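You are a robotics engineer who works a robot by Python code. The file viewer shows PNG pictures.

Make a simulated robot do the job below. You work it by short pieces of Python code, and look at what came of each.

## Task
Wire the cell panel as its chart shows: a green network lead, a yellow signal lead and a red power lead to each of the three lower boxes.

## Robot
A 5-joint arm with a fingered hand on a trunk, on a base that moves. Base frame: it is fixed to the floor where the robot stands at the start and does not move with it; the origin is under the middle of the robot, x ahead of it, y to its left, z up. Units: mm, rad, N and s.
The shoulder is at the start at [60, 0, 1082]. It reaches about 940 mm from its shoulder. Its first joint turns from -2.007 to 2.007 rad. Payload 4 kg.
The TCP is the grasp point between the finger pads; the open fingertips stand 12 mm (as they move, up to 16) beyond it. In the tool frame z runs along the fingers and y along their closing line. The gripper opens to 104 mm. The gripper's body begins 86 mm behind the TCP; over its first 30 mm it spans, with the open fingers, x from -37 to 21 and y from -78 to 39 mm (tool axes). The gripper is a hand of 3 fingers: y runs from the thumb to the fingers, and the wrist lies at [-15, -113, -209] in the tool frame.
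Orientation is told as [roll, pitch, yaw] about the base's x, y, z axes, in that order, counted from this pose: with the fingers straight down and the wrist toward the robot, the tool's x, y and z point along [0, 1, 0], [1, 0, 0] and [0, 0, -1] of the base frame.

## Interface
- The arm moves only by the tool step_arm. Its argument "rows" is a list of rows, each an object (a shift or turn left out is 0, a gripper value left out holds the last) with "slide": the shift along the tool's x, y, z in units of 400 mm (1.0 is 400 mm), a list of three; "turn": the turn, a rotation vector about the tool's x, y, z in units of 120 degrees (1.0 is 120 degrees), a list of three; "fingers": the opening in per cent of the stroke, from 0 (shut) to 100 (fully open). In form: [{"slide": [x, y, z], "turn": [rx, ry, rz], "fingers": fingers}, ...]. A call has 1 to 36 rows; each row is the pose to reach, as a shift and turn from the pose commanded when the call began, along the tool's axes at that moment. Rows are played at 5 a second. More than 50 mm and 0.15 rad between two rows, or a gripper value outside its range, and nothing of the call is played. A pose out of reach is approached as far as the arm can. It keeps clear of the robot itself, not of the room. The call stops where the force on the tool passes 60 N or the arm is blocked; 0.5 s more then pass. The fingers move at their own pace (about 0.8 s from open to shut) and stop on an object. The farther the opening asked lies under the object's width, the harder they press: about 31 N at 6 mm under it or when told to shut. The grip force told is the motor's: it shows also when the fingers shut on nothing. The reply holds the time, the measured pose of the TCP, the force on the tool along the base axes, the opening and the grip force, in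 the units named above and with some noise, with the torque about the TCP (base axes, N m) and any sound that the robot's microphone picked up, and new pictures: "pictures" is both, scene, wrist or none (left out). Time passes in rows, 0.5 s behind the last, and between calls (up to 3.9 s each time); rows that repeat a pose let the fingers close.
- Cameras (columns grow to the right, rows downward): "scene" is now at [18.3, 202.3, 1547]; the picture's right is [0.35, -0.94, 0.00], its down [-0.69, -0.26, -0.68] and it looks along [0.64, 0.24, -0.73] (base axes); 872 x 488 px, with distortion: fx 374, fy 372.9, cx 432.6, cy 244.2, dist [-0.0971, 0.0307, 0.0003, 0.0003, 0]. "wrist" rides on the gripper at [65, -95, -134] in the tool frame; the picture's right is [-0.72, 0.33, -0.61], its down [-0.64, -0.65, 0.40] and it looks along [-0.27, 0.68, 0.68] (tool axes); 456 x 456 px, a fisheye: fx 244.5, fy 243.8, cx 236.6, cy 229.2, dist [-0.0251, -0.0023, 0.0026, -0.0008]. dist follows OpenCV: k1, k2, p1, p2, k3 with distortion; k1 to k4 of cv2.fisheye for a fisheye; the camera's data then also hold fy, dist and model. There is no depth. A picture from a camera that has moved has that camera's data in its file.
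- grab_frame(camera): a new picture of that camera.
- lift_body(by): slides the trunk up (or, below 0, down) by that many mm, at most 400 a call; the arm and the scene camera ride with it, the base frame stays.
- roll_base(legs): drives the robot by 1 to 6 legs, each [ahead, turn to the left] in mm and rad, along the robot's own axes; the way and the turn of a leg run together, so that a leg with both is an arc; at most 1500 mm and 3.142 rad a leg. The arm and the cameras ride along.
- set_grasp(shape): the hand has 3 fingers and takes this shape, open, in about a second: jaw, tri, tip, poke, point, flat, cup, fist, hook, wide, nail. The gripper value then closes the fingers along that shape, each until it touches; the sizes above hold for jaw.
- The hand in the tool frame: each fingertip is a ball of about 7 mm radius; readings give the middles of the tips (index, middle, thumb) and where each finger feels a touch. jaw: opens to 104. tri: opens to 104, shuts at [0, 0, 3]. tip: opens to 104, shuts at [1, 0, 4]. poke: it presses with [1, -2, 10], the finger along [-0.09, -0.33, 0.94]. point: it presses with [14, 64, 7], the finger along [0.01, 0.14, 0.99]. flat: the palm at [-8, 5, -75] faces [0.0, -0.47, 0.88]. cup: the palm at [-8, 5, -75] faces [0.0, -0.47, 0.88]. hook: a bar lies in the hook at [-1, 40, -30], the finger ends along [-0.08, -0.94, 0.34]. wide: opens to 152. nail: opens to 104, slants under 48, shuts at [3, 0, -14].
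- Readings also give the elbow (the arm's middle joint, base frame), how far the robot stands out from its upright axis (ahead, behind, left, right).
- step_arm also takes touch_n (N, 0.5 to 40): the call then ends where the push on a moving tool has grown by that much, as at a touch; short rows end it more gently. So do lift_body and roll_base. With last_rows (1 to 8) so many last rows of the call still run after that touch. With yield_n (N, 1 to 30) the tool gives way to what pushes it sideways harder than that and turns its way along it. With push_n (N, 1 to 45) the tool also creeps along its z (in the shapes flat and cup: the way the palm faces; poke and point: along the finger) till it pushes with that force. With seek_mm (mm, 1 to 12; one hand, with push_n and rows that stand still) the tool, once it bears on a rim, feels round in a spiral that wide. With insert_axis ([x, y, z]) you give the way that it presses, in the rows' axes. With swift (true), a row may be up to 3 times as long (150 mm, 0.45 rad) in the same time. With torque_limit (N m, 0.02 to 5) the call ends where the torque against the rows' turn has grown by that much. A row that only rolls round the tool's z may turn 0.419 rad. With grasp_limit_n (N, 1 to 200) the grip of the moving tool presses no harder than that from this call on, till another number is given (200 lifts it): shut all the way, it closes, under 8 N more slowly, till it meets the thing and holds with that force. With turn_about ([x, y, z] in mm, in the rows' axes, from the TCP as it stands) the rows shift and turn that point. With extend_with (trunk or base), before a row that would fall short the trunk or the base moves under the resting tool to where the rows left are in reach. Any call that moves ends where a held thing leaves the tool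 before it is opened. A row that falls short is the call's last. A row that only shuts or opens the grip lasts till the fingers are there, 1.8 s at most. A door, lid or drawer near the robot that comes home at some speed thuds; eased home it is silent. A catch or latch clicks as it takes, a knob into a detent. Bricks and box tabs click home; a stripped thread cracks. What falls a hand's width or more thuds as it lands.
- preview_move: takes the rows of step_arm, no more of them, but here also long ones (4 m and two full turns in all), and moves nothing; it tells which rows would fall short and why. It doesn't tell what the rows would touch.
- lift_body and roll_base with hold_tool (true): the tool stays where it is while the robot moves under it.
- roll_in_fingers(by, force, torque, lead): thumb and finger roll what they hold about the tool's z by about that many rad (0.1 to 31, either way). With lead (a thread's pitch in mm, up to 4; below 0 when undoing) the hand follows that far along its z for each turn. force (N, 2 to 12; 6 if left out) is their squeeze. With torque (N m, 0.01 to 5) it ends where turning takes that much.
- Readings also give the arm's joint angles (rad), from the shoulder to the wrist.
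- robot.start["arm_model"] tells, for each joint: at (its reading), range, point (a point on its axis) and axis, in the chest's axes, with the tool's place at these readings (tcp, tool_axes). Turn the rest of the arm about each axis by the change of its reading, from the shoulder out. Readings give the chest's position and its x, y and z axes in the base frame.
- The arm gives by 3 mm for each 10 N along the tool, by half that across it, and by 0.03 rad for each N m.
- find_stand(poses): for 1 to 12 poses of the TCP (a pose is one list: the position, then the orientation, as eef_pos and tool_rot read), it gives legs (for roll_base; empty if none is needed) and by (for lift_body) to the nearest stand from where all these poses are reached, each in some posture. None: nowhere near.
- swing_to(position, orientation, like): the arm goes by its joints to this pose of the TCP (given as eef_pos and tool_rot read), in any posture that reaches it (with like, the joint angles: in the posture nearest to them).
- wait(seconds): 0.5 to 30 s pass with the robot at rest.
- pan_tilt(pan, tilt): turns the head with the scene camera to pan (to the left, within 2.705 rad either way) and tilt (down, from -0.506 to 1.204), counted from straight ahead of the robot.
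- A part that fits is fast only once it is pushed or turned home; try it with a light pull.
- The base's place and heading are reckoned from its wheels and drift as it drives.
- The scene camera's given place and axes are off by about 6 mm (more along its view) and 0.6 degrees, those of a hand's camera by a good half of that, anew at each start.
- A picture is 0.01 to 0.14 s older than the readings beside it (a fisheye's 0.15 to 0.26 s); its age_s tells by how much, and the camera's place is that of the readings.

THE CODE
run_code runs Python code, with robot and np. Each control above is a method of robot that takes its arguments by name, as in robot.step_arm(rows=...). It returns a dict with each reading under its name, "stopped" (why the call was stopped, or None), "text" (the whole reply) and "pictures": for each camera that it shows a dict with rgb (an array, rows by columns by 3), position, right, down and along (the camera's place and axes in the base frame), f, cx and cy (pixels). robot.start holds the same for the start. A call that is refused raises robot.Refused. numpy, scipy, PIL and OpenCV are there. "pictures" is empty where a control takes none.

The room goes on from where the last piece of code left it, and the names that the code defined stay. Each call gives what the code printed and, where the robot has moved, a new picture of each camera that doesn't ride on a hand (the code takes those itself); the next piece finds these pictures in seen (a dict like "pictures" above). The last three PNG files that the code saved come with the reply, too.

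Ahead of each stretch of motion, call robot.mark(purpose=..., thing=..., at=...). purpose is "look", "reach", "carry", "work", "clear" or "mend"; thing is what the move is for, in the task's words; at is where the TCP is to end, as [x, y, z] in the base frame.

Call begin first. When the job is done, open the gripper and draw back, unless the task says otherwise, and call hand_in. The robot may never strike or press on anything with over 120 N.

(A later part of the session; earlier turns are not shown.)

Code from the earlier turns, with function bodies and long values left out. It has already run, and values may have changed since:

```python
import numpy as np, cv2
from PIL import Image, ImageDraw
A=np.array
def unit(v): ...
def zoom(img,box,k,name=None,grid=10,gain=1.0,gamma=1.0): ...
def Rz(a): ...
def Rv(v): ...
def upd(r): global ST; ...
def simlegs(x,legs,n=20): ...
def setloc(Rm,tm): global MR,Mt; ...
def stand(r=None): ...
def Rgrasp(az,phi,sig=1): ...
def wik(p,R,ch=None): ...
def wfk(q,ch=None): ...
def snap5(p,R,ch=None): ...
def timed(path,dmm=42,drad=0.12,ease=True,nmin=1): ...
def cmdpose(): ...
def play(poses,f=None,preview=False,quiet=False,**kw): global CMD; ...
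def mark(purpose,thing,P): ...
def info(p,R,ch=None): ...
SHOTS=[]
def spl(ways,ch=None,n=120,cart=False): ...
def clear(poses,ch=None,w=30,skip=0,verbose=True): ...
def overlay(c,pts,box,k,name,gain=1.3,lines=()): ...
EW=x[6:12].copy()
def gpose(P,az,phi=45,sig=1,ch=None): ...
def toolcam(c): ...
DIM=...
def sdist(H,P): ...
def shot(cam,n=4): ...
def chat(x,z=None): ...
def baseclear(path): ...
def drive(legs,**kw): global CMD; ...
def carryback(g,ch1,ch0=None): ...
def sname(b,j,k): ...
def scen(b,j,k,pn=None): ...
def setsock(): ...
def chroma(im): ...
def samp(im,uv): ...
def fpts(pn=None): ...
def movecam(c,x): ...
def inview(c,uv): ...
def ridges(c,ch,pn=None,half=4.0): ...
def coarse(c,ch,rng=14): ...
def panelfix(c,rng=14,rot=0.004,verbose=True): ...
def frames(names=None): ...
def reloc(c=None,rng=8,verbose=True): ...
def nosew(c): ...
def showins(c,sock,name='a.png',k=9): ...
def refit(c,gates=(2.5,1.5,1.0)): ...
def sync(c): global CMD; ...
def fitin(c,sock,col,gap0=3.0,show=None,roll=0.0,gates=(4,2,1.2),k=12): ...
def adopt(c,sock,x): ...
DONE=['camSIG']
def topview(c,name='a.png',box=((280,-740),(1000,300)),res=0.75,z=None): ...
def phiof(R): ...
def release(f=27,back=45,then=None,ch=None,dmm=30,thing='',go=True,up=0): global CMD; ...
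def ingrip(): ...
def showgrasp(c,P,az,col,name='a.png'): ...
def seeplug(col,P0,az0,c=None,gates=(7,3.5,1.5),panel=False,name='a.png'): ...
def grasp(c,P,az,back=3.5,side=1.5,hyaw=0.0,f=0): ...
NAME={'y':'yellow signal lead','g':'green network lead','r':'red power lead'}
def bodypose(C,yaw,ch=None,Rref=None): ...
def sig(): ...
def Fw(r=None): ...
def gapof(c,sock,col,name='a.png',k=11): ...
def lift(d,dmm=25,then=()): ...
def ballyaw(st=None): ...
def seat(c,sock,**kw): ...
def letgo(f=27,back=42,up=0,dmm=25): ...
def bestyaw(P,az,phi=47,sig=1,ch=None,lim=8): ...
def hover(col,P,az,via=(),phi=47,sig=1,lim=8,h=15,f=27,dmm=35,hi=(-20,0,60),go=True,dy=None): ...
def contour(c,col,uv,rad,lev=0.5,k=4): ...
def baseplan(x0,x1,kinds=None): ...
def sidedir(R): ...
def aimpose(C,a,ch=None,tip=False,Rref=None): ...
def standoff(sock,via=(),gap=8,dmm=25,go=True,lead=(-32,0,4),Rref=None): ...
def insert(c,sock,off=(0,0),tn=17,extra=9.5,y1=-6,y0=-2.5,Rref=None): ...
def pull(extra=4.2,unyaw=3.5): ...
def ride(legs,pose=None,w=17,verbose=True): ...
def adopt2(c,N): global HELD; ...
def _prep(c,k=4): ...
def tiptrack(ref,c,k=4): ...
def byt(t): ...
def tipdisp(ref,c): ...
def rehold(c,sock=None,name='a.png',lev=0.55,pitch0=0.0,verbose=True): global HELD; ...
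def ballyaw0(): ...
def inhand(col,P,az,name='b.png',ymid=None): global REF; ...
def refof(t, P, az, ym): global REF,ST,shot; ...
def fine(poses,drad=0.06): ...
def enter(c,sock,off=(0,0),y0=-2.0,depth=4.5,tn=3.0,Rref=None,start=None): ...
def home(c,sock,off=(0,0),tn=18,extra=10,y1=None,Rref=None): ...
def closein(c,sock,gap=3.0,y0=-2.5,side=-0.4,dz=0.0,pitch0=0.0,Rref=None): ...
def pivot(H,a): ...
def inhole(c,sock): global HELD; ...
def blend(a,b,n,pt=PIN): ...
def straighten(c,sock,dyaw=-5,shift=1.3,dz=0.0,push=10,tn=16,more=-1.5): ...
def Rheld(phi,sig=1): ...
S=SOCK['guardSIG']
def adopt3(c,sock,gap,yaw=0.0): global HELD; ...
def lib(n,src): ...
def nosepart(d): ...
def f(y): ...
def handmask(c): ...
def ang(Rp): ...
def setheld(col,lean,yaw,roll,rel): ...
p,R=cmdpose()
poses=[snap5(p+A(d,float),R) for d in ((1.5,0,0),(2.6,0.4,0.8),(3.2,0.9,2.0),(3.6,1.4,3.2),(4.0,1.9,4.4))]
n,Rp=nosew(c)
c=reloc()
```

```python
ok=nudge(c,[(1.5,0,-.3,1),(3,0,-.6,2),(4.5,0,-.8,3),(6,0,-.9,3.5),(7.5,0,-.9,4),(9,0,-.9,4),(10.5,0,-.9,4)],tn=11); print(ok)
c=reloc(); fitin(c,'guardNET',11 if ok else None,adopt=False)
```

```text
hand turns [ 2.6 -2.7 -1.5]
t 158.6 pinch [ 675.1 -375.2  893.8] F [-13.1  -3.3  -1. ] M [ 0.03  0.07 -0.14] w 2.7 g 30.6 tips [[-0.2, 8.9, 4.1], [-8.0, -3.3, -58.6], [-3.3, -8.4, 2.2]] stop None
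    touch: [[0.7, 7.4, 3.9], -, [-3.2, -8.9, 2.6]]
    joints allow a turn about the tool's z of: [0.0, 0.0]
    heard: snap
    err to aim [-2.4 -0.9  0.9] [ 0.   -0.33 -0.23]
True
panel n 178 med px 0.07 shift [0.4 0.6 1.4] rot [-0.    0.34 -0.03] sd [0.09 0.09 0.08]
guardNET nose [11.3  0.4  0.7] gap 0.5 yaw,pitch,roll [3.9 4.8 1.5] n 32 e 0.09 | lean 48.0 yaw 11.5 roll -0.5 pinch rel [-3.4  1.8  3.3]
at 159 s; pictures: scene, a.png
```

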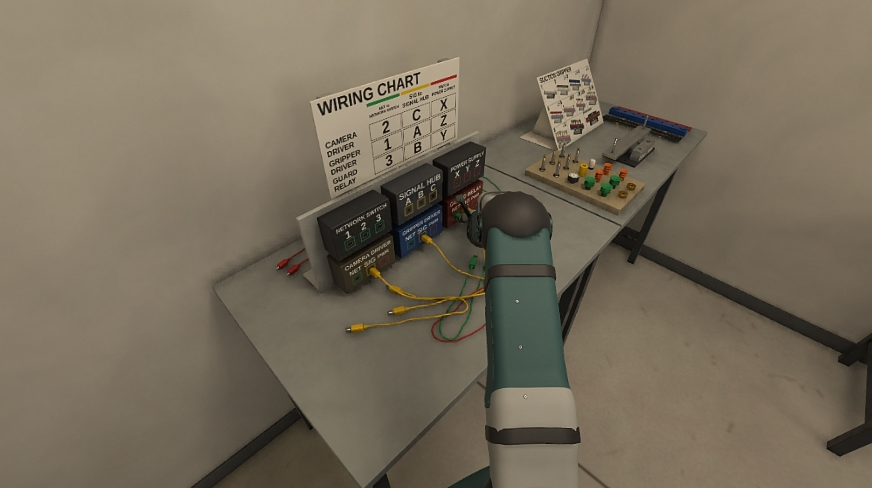

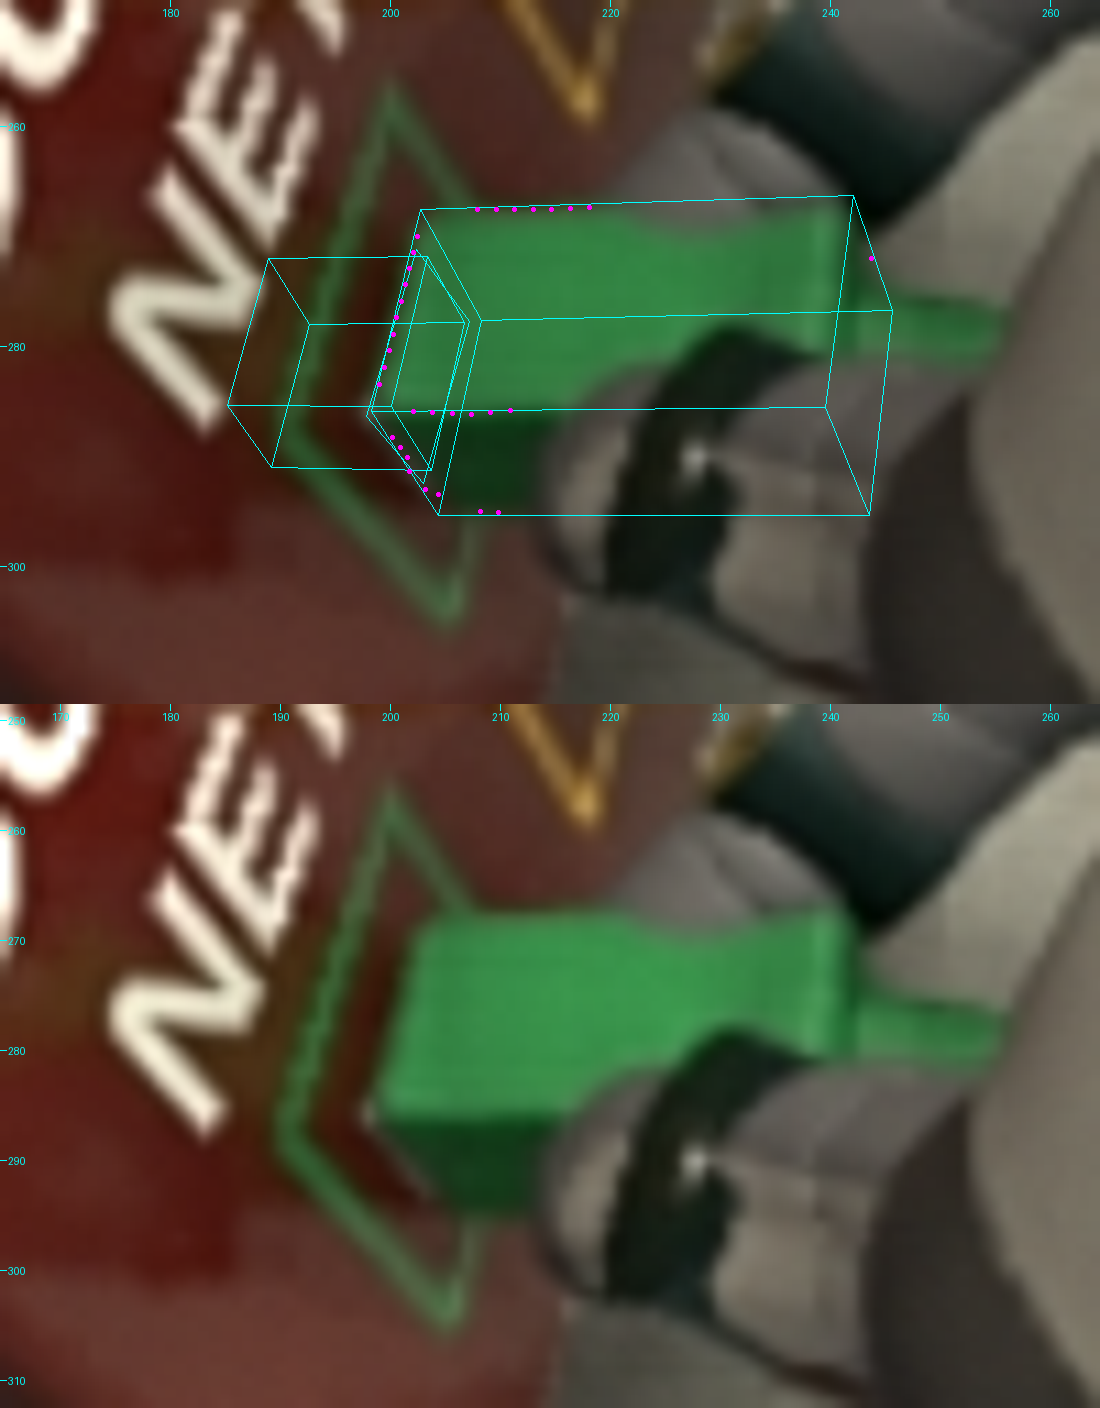

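```python
lib(31,'''
def tug(unroll=5.0,extra=4.2,side=None):
    """ease off the push and pull lightly, taking back the hand's turn"""
    F=Fw(); L=max(-F[0],0)/1.85+extra; n=int(np.ceil(L/2.3)); p,R=cmdpose(); P=p+R@PIN; poses=[]
    lat=A([0,F[1],F[2]])*0.35
    for t in np.linspace(0,1,n+1)[1:]:
        Rn=R@Rv(AT*np.radians(-unroll*t*sig())); Pn=P+[-L*t,0,0]+lat*t; _,Rn=snap5(Pn-Rn@PIN,Rn); poses.append((Pn-Rn@PIN,Rn))
    r=play(poses+poses[-1:],touch_n=float(max(-F[0],0)+6.0)); print('pull',Fw().round(1)); return r
''')
sync(c); r=tug(); c=reloc(); fitin(c,'guardNET',11,adopt=False)
```

```text
t 160.0 pinch [ 672.2 -374.   892.7] F [ 6.3 -2.4 -1.2] M [-0.01  0.04 -0.1 ] w 3.1 g 31.1 tips [[1.1, 7.2, 4.9], [-8.0, -3.3, -58.6], [-0.4, -9.7, 2.2]] stop None
    touch: [[0.8, 7.3, 4.0], -, [0.0, -8.9, 2.9]]
    joints allow a turn about the tool's z of: [0.0, 0.0]
    err to aim [ 8.7  2.3 -1.1] [ 0.09 -0.79  0.1 ]
pull [ 6.3 -2.4 -1.2]
panel n 178 med px 0.06 shift [ 0.6 -2.  -0.6] rot [ 0.44 -0.13 -0.32] sd [0.09 0.09 0.08]
guardNET nose [11.6  0.2  0.3] gap 0.2 yaw,pitch,roll [2.1 4.1 1.5] n 35 e 0.08 | lean 48.0 yaw 11.5 roll -0.5 pinch rel [-3.4  1.8  3.3]
at 160 s; pictures: scene, a.png
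```

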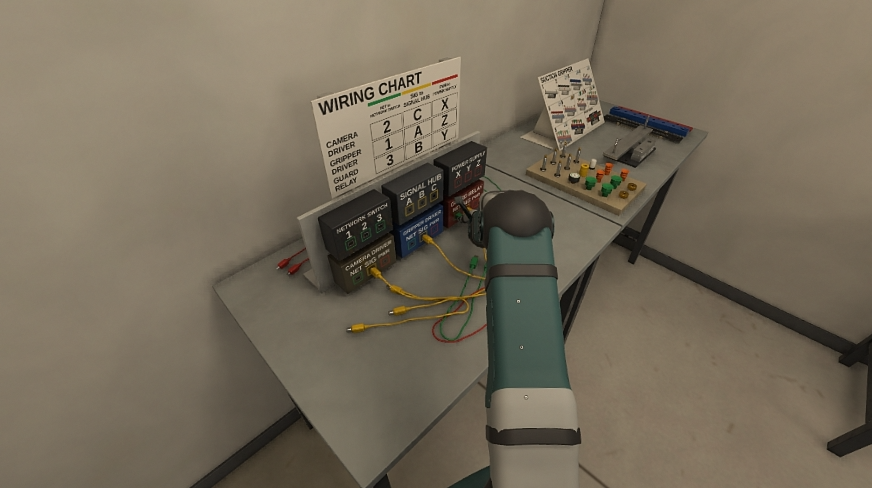

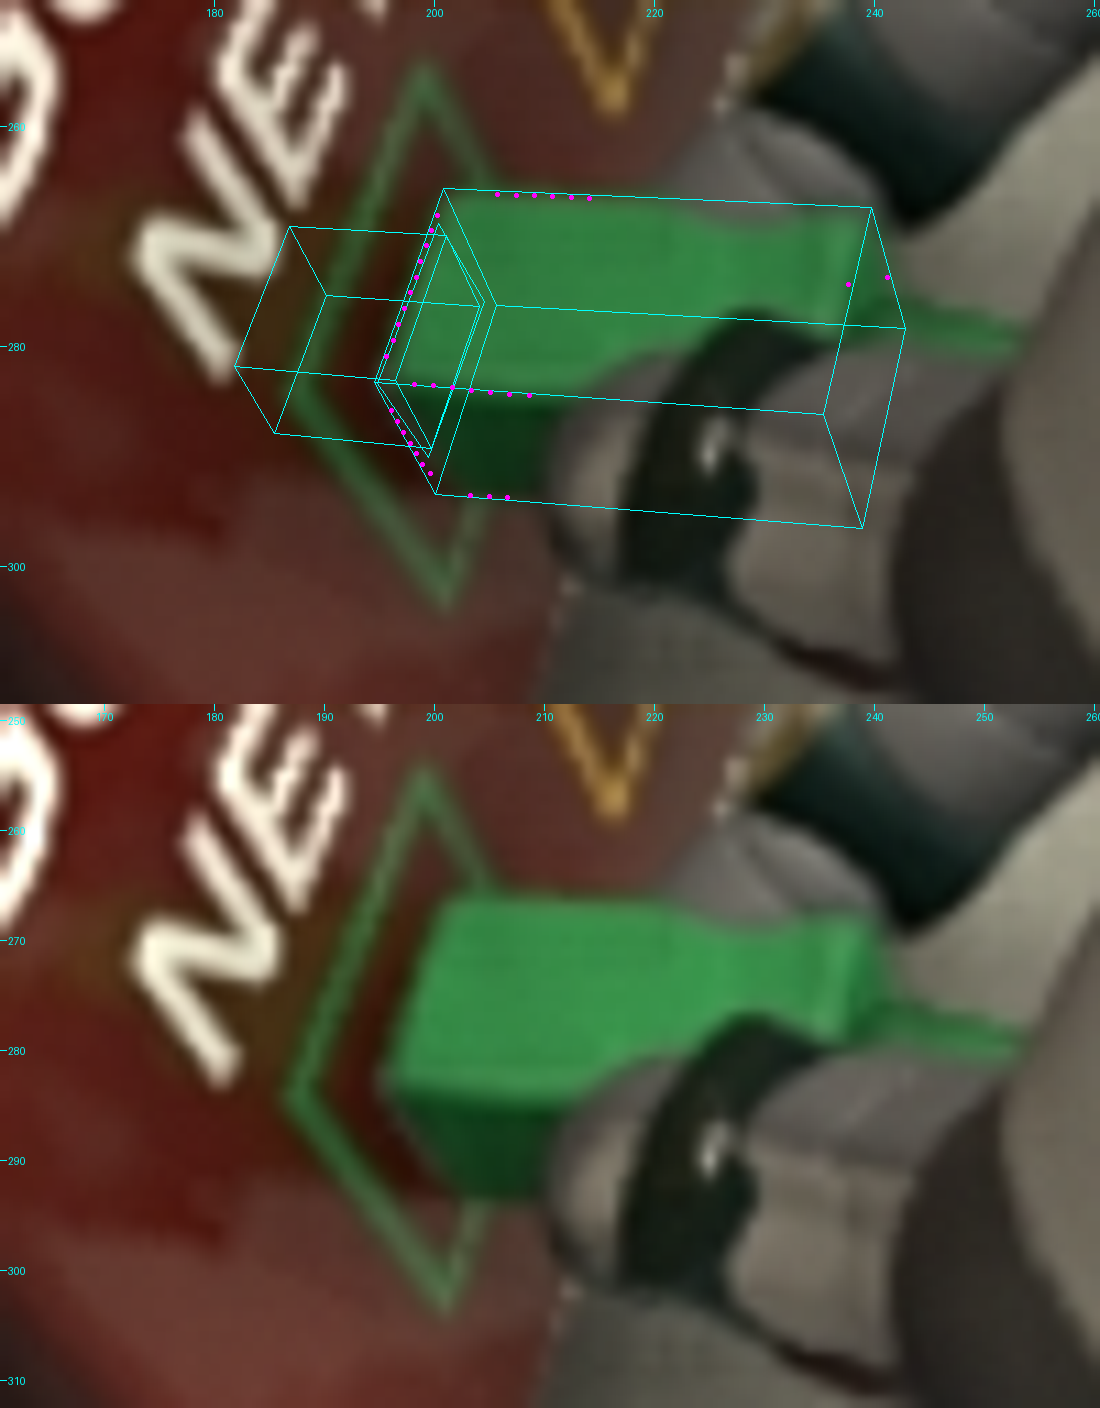

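```python
DONE.append('guardNET')
cc=[x for x in SHOTS if x['model']=='fisheye' and abs(x['st']['clock']-145.2)<.2][-1]; tc=toolcam(cc)
O=Image.new('RGB',(3*560,2*560))
for j,(ph,back) in enumerate(((35,3.5),(47,3.5),(55,3.5),(35,9),(47,9),(55,9))):
    H=fakeheld('g',ph,-1,back=back); H['P'][1]=-0.5
    O.paste(overlay(tc,[],(185,245,265,325),7,None,lines=boxlines(H['P'],H['R'],DIM['g']),gain=1.6),((j%3)*560,(j//3)*560))
O.save('a.png')
```

```text
at 160 s; pictures: a.png
```

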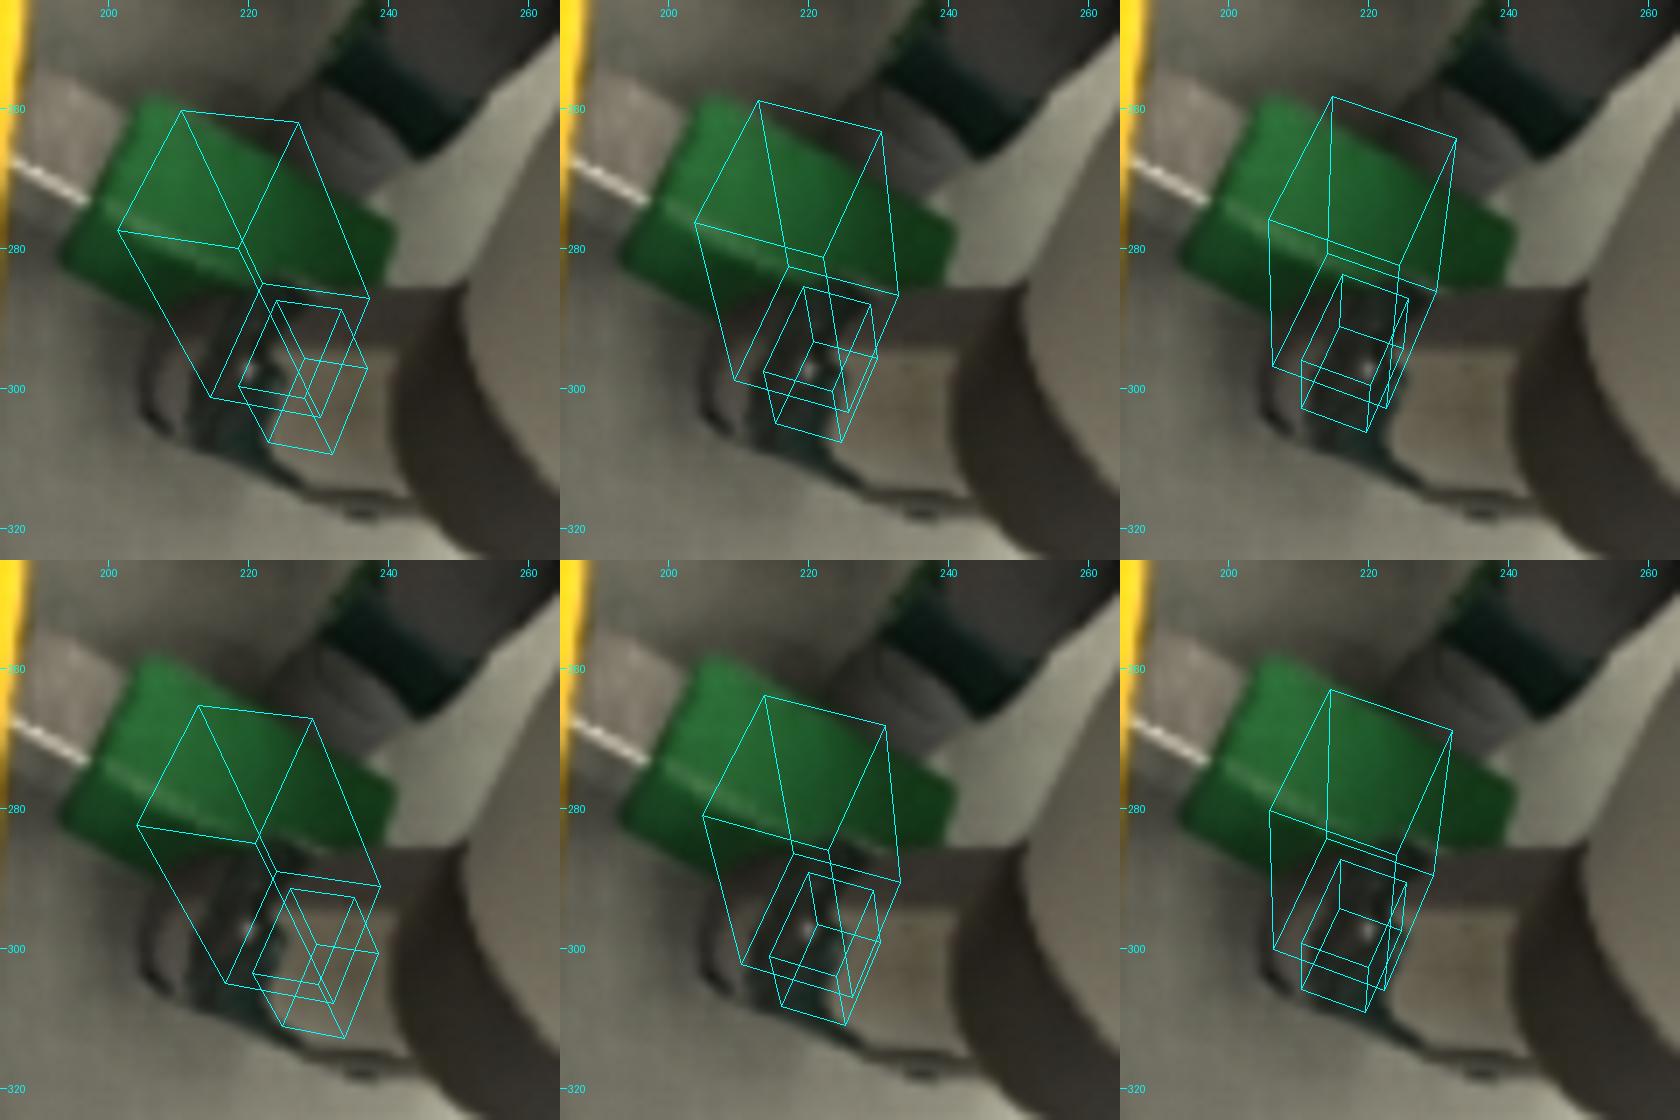

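```python
sync(c); p,R=cmdpose(); b0=snap5(p-R[:,2]*45+A([0,0,8]),R)
Rn=Rgrasp(np.radians(-65),np.radians(47),-1); Ru=upright(Rn); gU=(A([470.,-70,985]),Ru)
mid=(A([560.,-280,985]),upright(Rz(np.radians(45))@R))
print(info(*b0),'\n',info(*mid),'\n',info(*gU))
path=[(p,R)]+timed(spl([(p,R),snap5(p-R[:,2]*18,R),b0,mid,gU],cart=True),dmm=42,drad=0.13); b,qm,rm=clear(path[2:],w=27); print(len(path))
x0=stand(); legs=[[0,np.radians(-90)-x0[2]]]; xe=holdcheck(legs,gU)
xs=A([xe[0],-50,xe[2]]); ch=chat(xs); g=gpose([547-3,-285+6,860],-65,47,-1,ch=ch); print(phiof(g[1]),info(*g,ch)); clear([g],ch=ch,w=27,skip=2)
play(path,preview=True)
```

```text
q [ 0.55  0.83  1.56 -0.3   1.2 ] err 0.000 reach 0.783 margin 1.01 
 q [0.52 0.98 0.74 1.42 0.42] err 0.000 reach 0.966 margin 0.59 
 q [ 0.21  0.32  1.85  0.97 -1.24] err -0.000 reach 0.683 margin 0.63
clear {'boxes': (36.7, 0, 1)} qmargin 0.58 reach 0.971
31
hold: reach 0.681..0.728 margin 0.63 end [ 54. 185.] -90.0 {'legL': 15, 'legR': 621, 'legLb': 540, 'barL': 40, 'barR': 629, 'wall': 635, 'edge': 272}
41.91204621670345 q [-1.28  0.52  2.31 -0.62 -0.98] err 0.000 reach 0.501 margin 0.26
clear {'table': (16.0, 0, 2)} qmargin 0.26 reach 0.501
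31 rows; every row is in reach
at 160 s; pictures: scene
```

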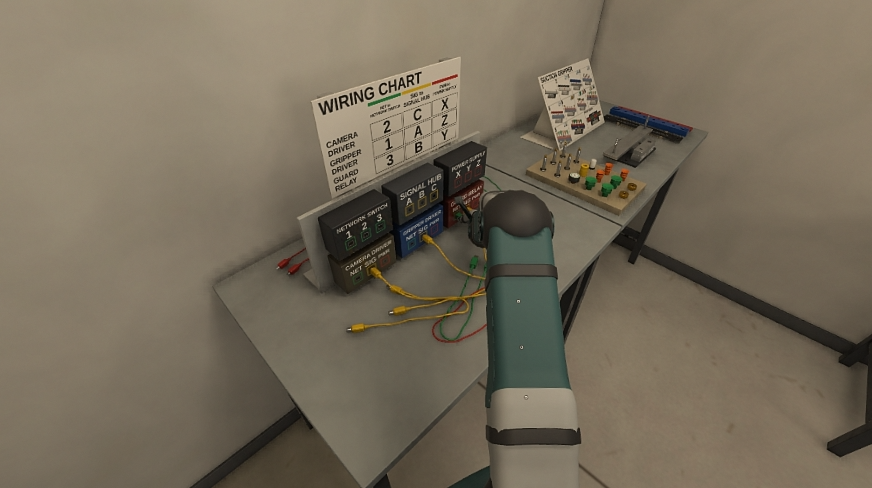

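```python
lib(32,'''
def standfor(P,az,phi,sig,u,h=-np.pi/2,vr=(-1200,800),inward=False):
    """v of the base centre (at that u and heading) from which the level pinch has that lean"""
    Rg=Rgrasp(np.radians(az),np.radians(phi),sig); p=A(P,float)-Rg@PIN; out=[]
    f=lambda v:wik(p,Rg,chat([u,v,h]))[1]; vs=np.arange(vr[0],vr[1],40.)
    for a,b in zip(vs,vs[1:]):
        if f(a)*f(b)<0: v=brentq(f,a,b); out.append((round(v),info(p,Rg,chat([u,v,h]))))
    return out
def jpose(p,R,**dq):
    q=wik(p,R)[0].copy()
    for k,v in dq.items(): q[int(k[1])-1]=v
    return wfk(q)
''')
G1a=edgefit(SHOTS[[i for i,x in enumerate(SHOTS) if x['model']=='fisheye' and 128<x['st']['clock']<130][-1]]['fix'],A([546,-283,856.6]),Rz(np.radians(-65)),DIM['g'],E6[[0,1,5]],iters=(4,2,1.2))
PG=G1a[0][0]; azG=ang(G1a[0][1])[0]; print(PG,azG,G1a[3])
Pp=PG+Rz(np.radians(azG))@A([-7,0,3.2]); print(standfor(Pp,azG,48.5,-1,42,np.radians(-93)))
sync(c); p,R=cmdpose(); b0=snap5(p-R[:,2]*45+A([0,0,8]),R)
q=wik(*b0)[0]; qe=A([q[0]-0.25,0.30,2.15,-0.30,0.55]); ge=wfk(qe); print(ge[0])
path=[(p,R)]+timed(spl([(p,R),snap5(p-R[:,2]*18,R),b0,ge],cart=True),dmm=42,drad=0.13); b,qm,rm=clear(path[2:],w=27); print(len(path))
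x0=stand(); print(x0)
```

```text
[ 546.05  -284.476  856.6  ] -65.9 0.21404687981825643
[(0, 'q [-1.26  0.59  2.24 -0.71 -1.08] err 0.000 reach 0.529 margin 0.32')]
[ 603.009 -133.714  995.12 ]
clear {'boxes': (37.1, 0, 1)} qmargin 0.42 reach 0.788
11
[ 54.098 185.446  -0.305]
at 160 s; pictures: none, as the robot has not moved
```

```python
legs=[[0,np.radians(-94)-x0[2]],[186,0]]
g1,xa,wc_=ride(legs,ge,w=27); assert wc_>20
mark('clear',NAME['g'],b0[0]); play(path,f=27)
c=reloc(); zoom(c,(0,0,456,456),2,'b.png',grid=50,gain=1.3); print(stand())
mark('reach',NAME['g'],Pp)
x0=stand(); legs=legsto([42,0,np.radians(-94)]); d_=A([42,0])-x0[:2]; legs=[[0,np.arctan2(d_[1],d_[0])-x0[2]],[np.linalg.norm(d_),0]]; print(legs)
r=drive(legs); r=upd(robot.pan_tilt(pan=1.0,tilt=0.8))
s=shot('scene'); topview(s,'a.png')
```

```text
ride {'boxes': 64.6} tool ends [-142. -608.  995.] stand [41. -0.] -94.0 {'legL': 15, 'legR': 454, 'legLb': 540, 'barL': 40, 'barR': 465, 'wall': 635, 'edge': 272}
t 164.6 pinch [ 605.6 -135.2  990.9] F [-0.1  0.   0.7] M [ 0.02 -0.02 -0.01] w 28.9 g 0.1 tips [[0.3, 21.9, 3.2], [-8.4, -3.0, -46.9], [-0.1, -22.0, 3.1]] stop None
    joints allow a turn about the tool's z of: [0.0, 0.0]
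    err to aim [ 0.4 -1.9 -1.4] [-0.23  0.03 -0.03]
panel n 258 med px 0.05 shift [-3.3 -2.2  0.9] rot [-0.14  0.14 -0.08] sd [0.21 0.18 0.13]
[ 49.313 184.671  -0.308]
[[0, np.float64(-1.3024234178389018)], [np.float64(184.8162096228216), 0]]
t 169.6 pinch [-101.6 -618.8  991. ] F [ 0.6 -0.9 -0.7] M [ 0.    0.03 -0.01] w 28.9 g 0.2 tips [[0.3, 21.9, 3.2], [-8.4, -3.0, -46.9], [-0.1, -22.0, 3.1]] stop None
stand [47.393  0.469 -1.58 ] wanted [42.   -0.   -1.61]
at 172 s; pictures: scene, b.png, a.png
```

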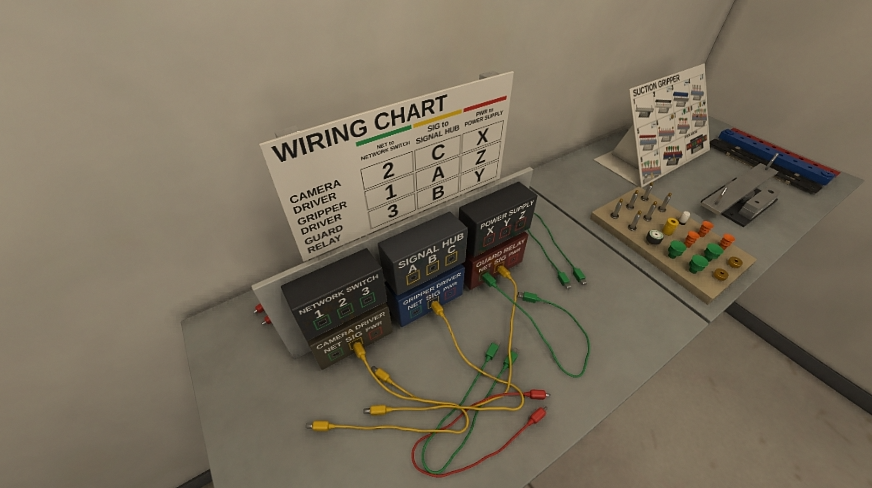

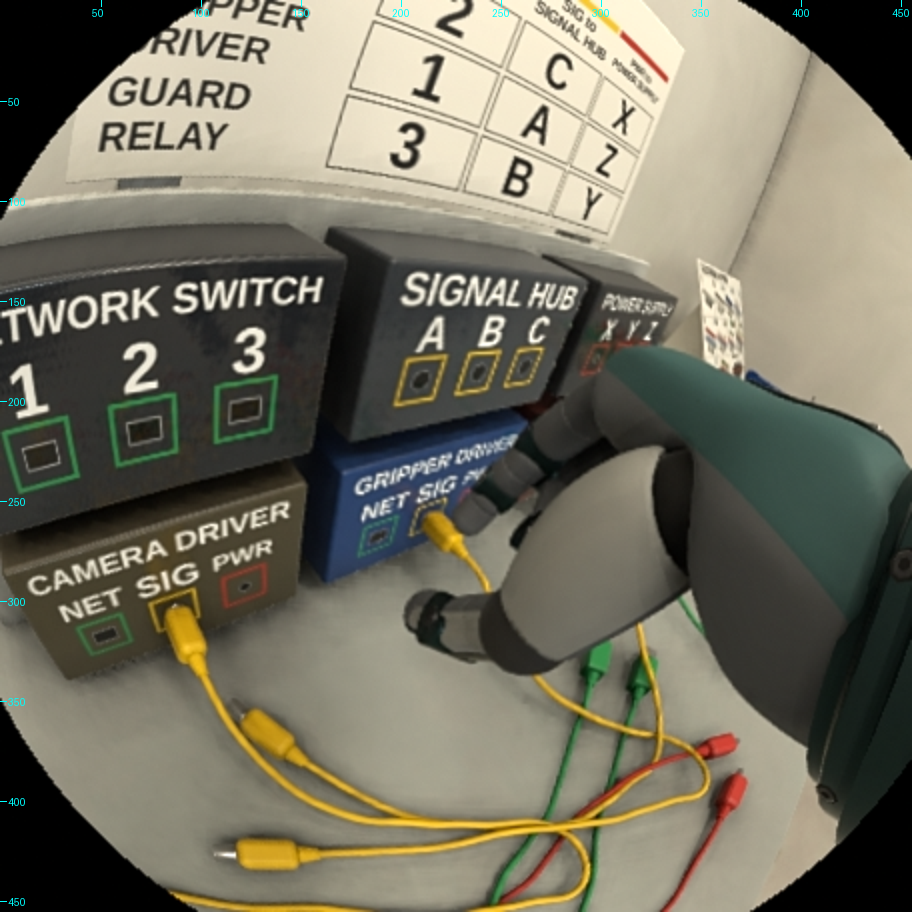

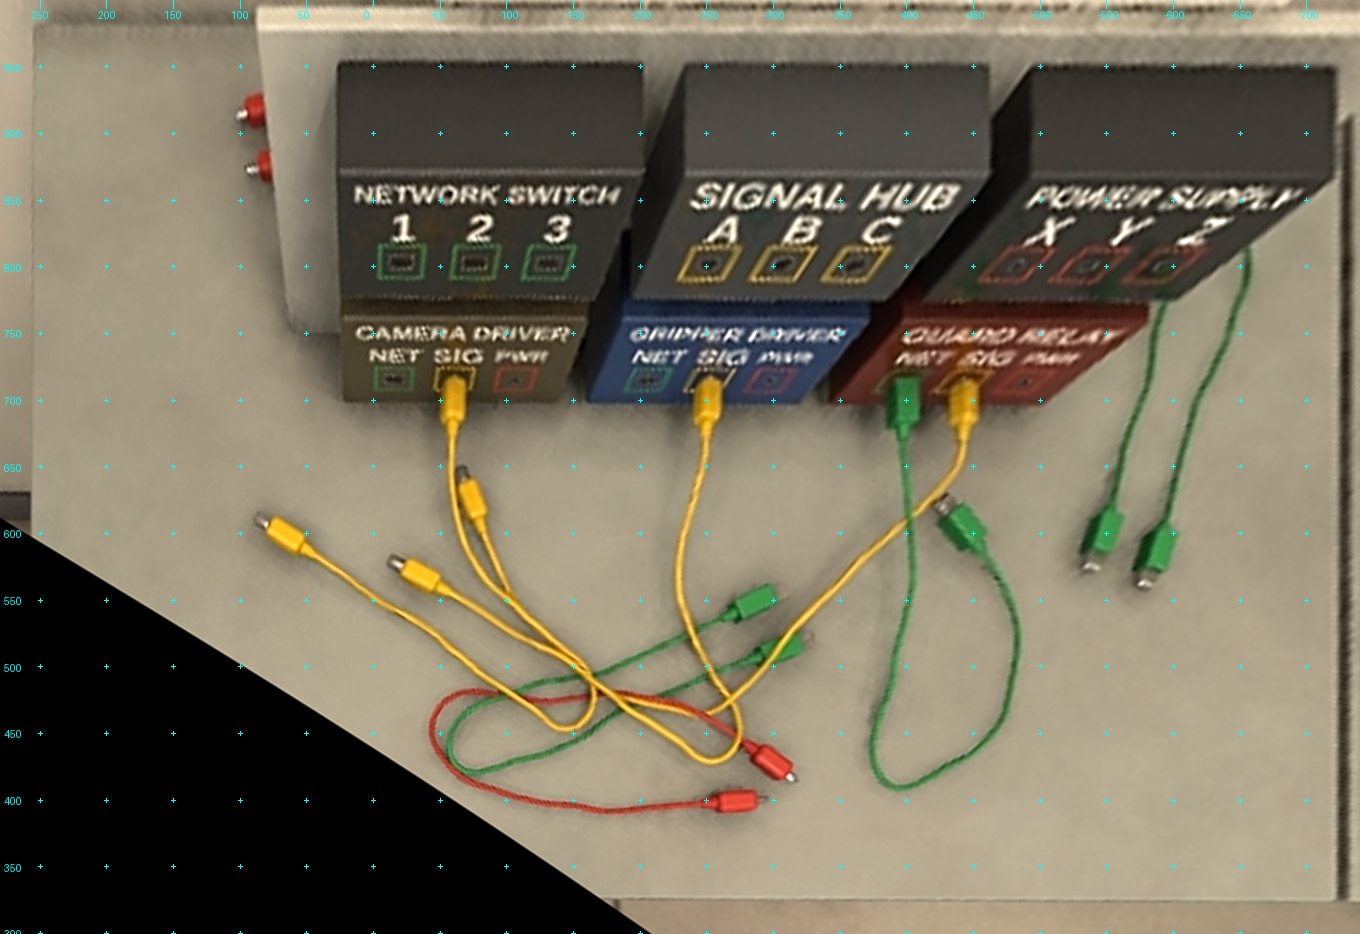

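```python
x0=stand(); legs=[[0,np.radians(-120)-x0[2]]]; xe=simlegs(x0,legs)[-1]; ch=chat(xe)
g=gpose(Pp,azG,48,-1,ch=ch); print(phiof(g[1]),info(*g,ch))
r=drive(legs)
p,R=cmdpose(); q=wik(p,R)[0]; gh=gpose(Pp+Rz(np.radians(azG))@A([-25,0,75]),azG,48,-1); qh=wik(*gh)[0]
qm_=(q+qh)/2; qm_[1]=0.25; qm_[2]=2.2; qm_[3]=-0.55; via=wfk(qm_); print(via[0])
g2=gpose(Pp+[0,0,16],azG,48,-1); print(phiof(g2[1]),info(*g2))
path=timed(spl([(p,R),via,gh,g2]),dmm=45,drad=0.135); clear(path,w=27); print(len(path)); play(path,preview=True)
```

```text
48.65982784740827 q [-1.73  0.63  2.16 -0.67 -1.08] err -0.000 reach 0.562 margin 0.22
t 173.5 pinch [-389.5 -462.9  991.5] F [ 0.8 -1.  -0.1] M [-0.01 -0.01  0.  ] w 28.9 g 0.2 tips [[0.3, 21.9, 3.2], [-8.4, -3.0, -46.9], [-0.1, -22.0, 3.1]] stop None
stand [47.547  1.031 -2.103] wanted [47.478  1.103 -2.094]
[ 139.613 -623.319 1038.671]
48.668352382457606 q [-1.74  0.59  2.17 -0.63 -1.08] err 0.000 reach 0.559 margin 0.21
clear {'table': (19.5, 29, 0)} qmargin 0.19 reach 0.566
30
30 rows; every row is in reach
at 173 s; pictures: scene
```

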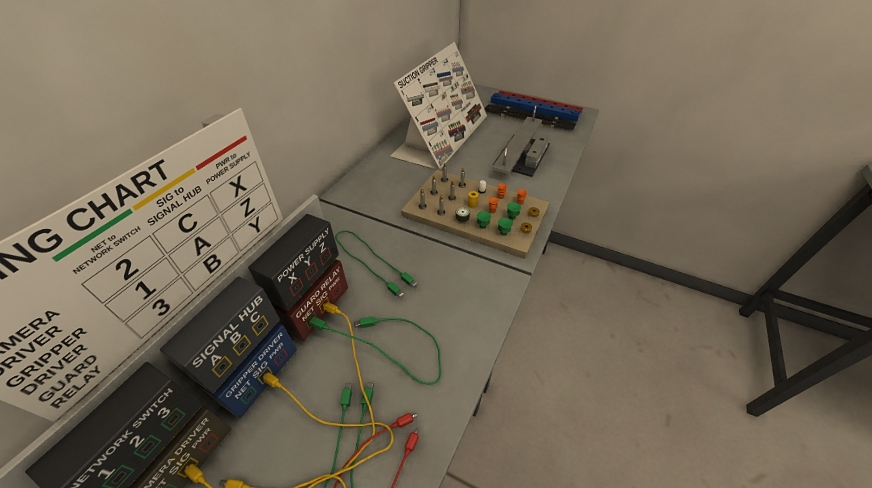

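```python
g2=gpose(Pp+Rz(np.radians(azG))@A([-6,0,22]),azG,48,-1)
path=timed(spl([(p,R),via,gh,g2]),dmm=45,drad=0.135); b,qm,rm=clear(path,w=27)
mark('reach',NAME['g'],Pp); play(path,f=27)
c=shot('wrist'); zoom(c,(0,0,456,456),2,'b.png',grid=50,gain=1.3)
M0=(MR.copy(),Mt.copy()); c=reloc(c,rng=12); print(stand())
c,P,az=seeplug('g',PG,azG,c=c,spread=(0,))
```

```text
clear {'table': (25.5, 29, 0)} qmargin 0.19 reach 0.566
t 179.9 pinch [ 544.  -273.   881.4] F [ 0.3 -0.4 -0.8] M [-0.01 -0.04  0.01] w 28.9 g 0.1 tips [[0.3, 21.9, 3.2], [-8.4, -3.0, -46.9], [-0.1, -22.0, 3.1]] stop None
    joints allow a turn about the tool's z of: [0.0, 0.0]
    err to aim [ 3.2 -0.4 -0.4] [ 0.28  0.12 -0.09]
panel n 271 med px 0.06 shift [-1.8 -4.8  2.2] rot [ 0.03 -0.09  0.35] sd [0.15 0.25 0.67]
[44.837 -6.007 -2.097]
plug [ 550.5 -286.9  856.6] az -65.2 n 88 e 0.25 pinch rel [-12.   -3.5  26.4] phi 47.7 hand az 114.3
at 180 s; pictures: scene, b.png, a.png
```

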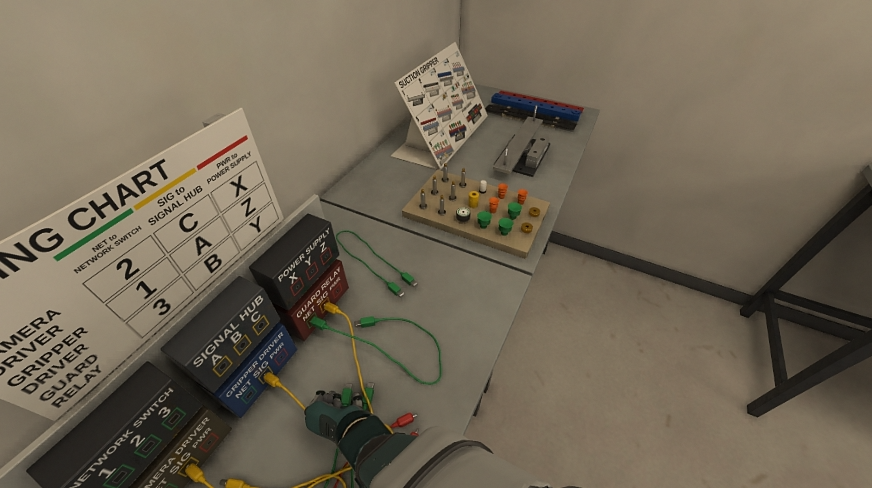

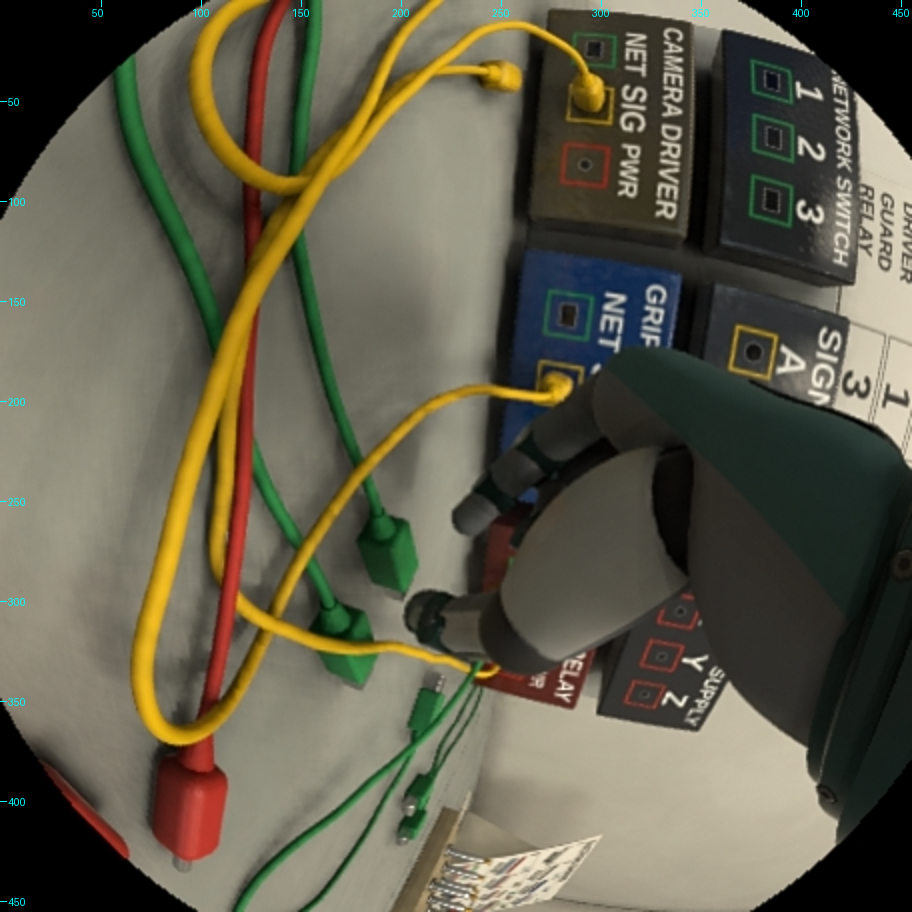

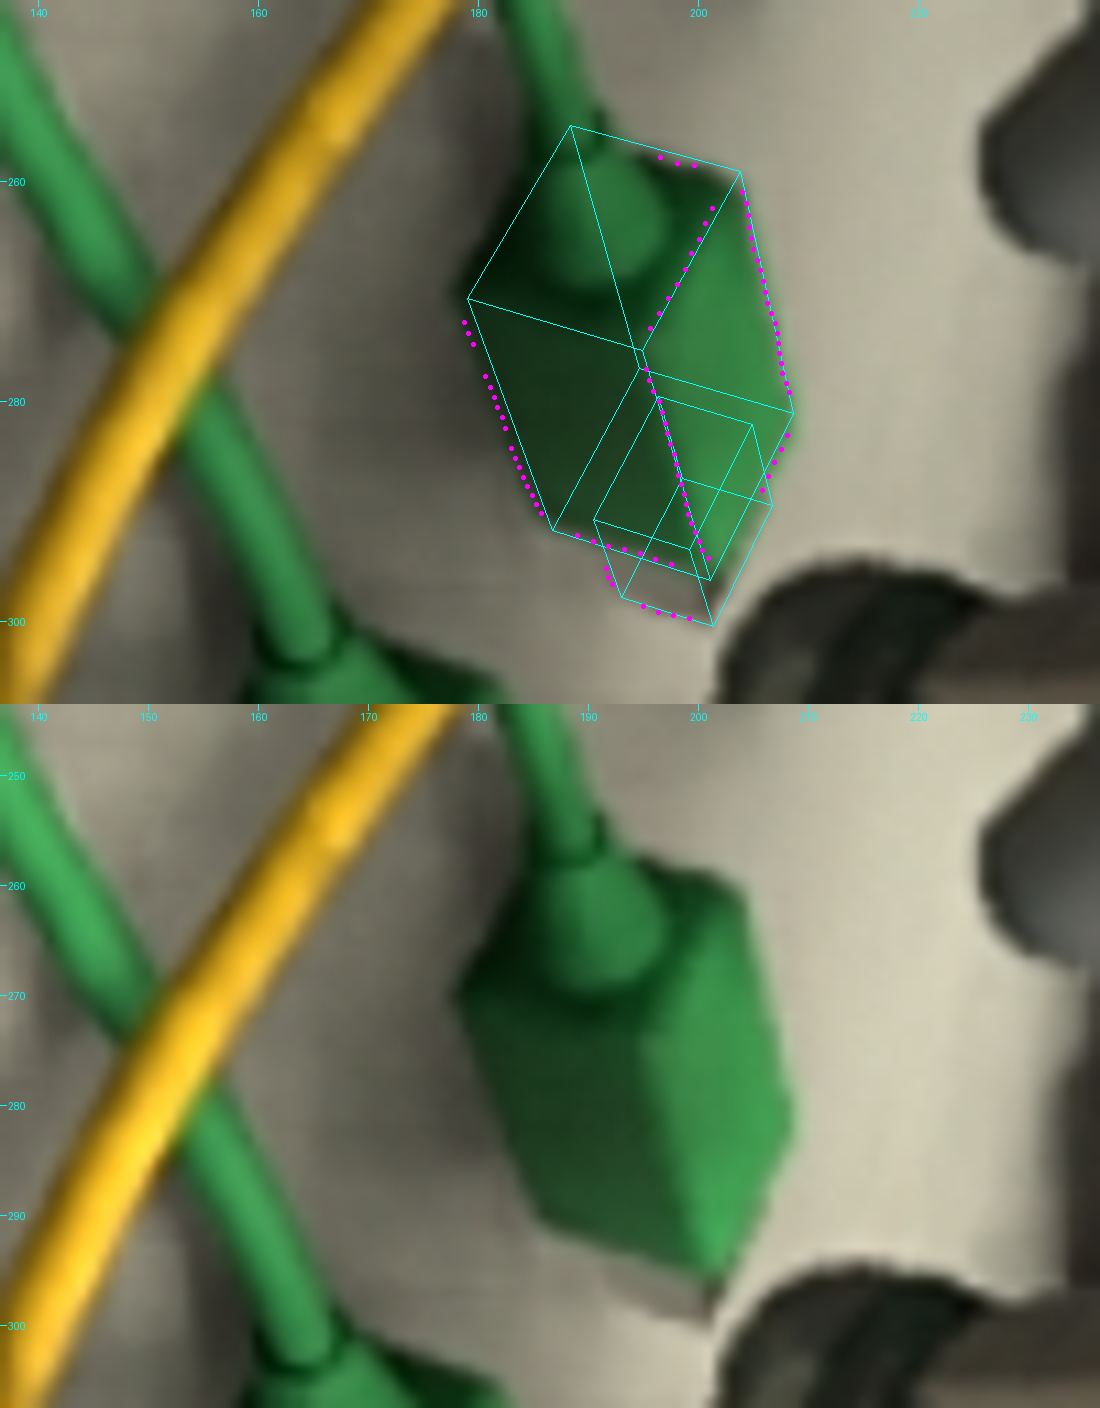

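```python
(Q,Rq),x,K,e,sd=edgefit(c['fix'],P,Rz(az),DIM['g'],E6[[0,1,2,5]],iters=(2,1.2,1),mask=handmask(c)); print(Q,ang(Rq),e,sd)
for rot in (0.004,0.01,0.03):
    cf,xx,_=panelfix(c['fix'],0,rot=rot); v=unit(P-c['fix']['position']); vv=Rv(xx[3:])@v; print(cf['position']+vv*(856.6-cf['position'][2])/vv[2])
print(EW)
```

```text
[ 540.619 -279.881  861.041] [-63.3   0.    0. ] 0.19434519293366045 [1.065 0.606 0.49  0.011]
panel n 271 med px 0.06 shift [ 0.  -0.  -0.2] rot [ 0.   -0.03  0.  ] sd [0.14 0.25 0.57]
[ 550.38  -286.738  856.6  ]
panel n 271 med px 0.06 shift [ 0.  -0.  -0.3] rot [ 0.   -0.05  0.01] sd [0.16 0.25 0.71]
[ 550.319 -286.669  856.6  ]
panel n 271 med px 0.06 shift [ 0.  -0.  -0.3] rot [ 0.   -0.06  0.01] sd [0.17 0.25 0.76]
[ 550.297 -286.645  856.6  ]
[-0.002  0.002  0.002  1.614 -1.646  5.418]
at 180 s; pictures: none, as the robot has not moved
```

```python
lib(33,'''
def descend(c,P,az,back=3.5,side=0.5,hyaw=0.0,zlow=13):
    sync(c); p,R=c['tool']; Rp=Rz(az); tgt=P+Rp@A([-back,0,0])+R[:,1]*-side; z0=(p+R@PIN)[2]
    n=max(1,int((z0-ZT-zlow)/9)); zs=list(np.linspace(z0,ZT+zlow,n+2)[1:])+list(np.arange(ZT+zlow-1.5,ZT+2,-1.5)); poses=[]
    for i,z in enumerate(zs):
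        t=min(1,(i+1)/n*.85); Pn=(p+R@PIN)*(1-t)+tgt*t; Pn[2]=z; Ri=Rz(hyaw*t)@R
        poses.append(fit5(Pn,Ri,Ri[:,1])[:2])
    return play(poses,touch_n=1.5)
def ontable(h=9.7):
    """wrist picture with the height taken from the touch on the table"""
    c=shot('wrist'); p,R=cpose(c); dz=ZT+h-(p+R@PIN)[2]; wc=wcam(c); wc['position']=wc['position']+[0,0,dz]; c['fix']=wc; c['tool']=(p+[0,0,dz],R); print('dz %.1f'%dz); return c
''')
setloc(MR,Mt+[0,0,-1.6]); c['tool']=(c['tool'][0]+[0,0,-1.6],c['tool'][1])
P=A([547,-284.8,856.6]); az=np.radians(-65.2)
r=descend(c,P,az,back=7,zlow=14)
c=ontable(); c,P,az=seeplug('g',P,-65.2,c=c,spread=(0,),gates=(4,2,1.2))
```

```text
t 181.3 pinch [ 543.5 -278.2  867.7] F [ 0.3 -0.   0.3] M [ 0.01 -0.01  0.02] w 26.6 g 0.0 tips [[0.3, 21.9, 3.2], [-8.4, -3.0, -46.9], [-0.3, -22.2, 3.1]] stop stopped in row 3: the force on the tool changed by as much as was asked; the commanded pose now lies on the row's line, as far along as the tool got
    joints allow a turn about the tool's z of: [0.0, 0.0]
    stopped in row 3: the force on the tool changed by as much as was asked; the commanded pose now lies on the row's line, as far along as the tool got
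    err to aim [-0.1  0.5 14.2] [ 0.1   0.14 -0.03]
dz -6.8
lib25.py:39: RuntimeWarning: Mean of empty slice.
  return mk(x),x,K[ok],float(np.abs(s.fun[:ok.sum()]).mean()*.6),sd
plug [ 545.6 -286.7  856.6] az -62.2 n 0 e nan pinch rel [-8.7  0.8  3.1] phi 47.6 hand az 114.2
at 181 s; pictures: scene, a.png
```

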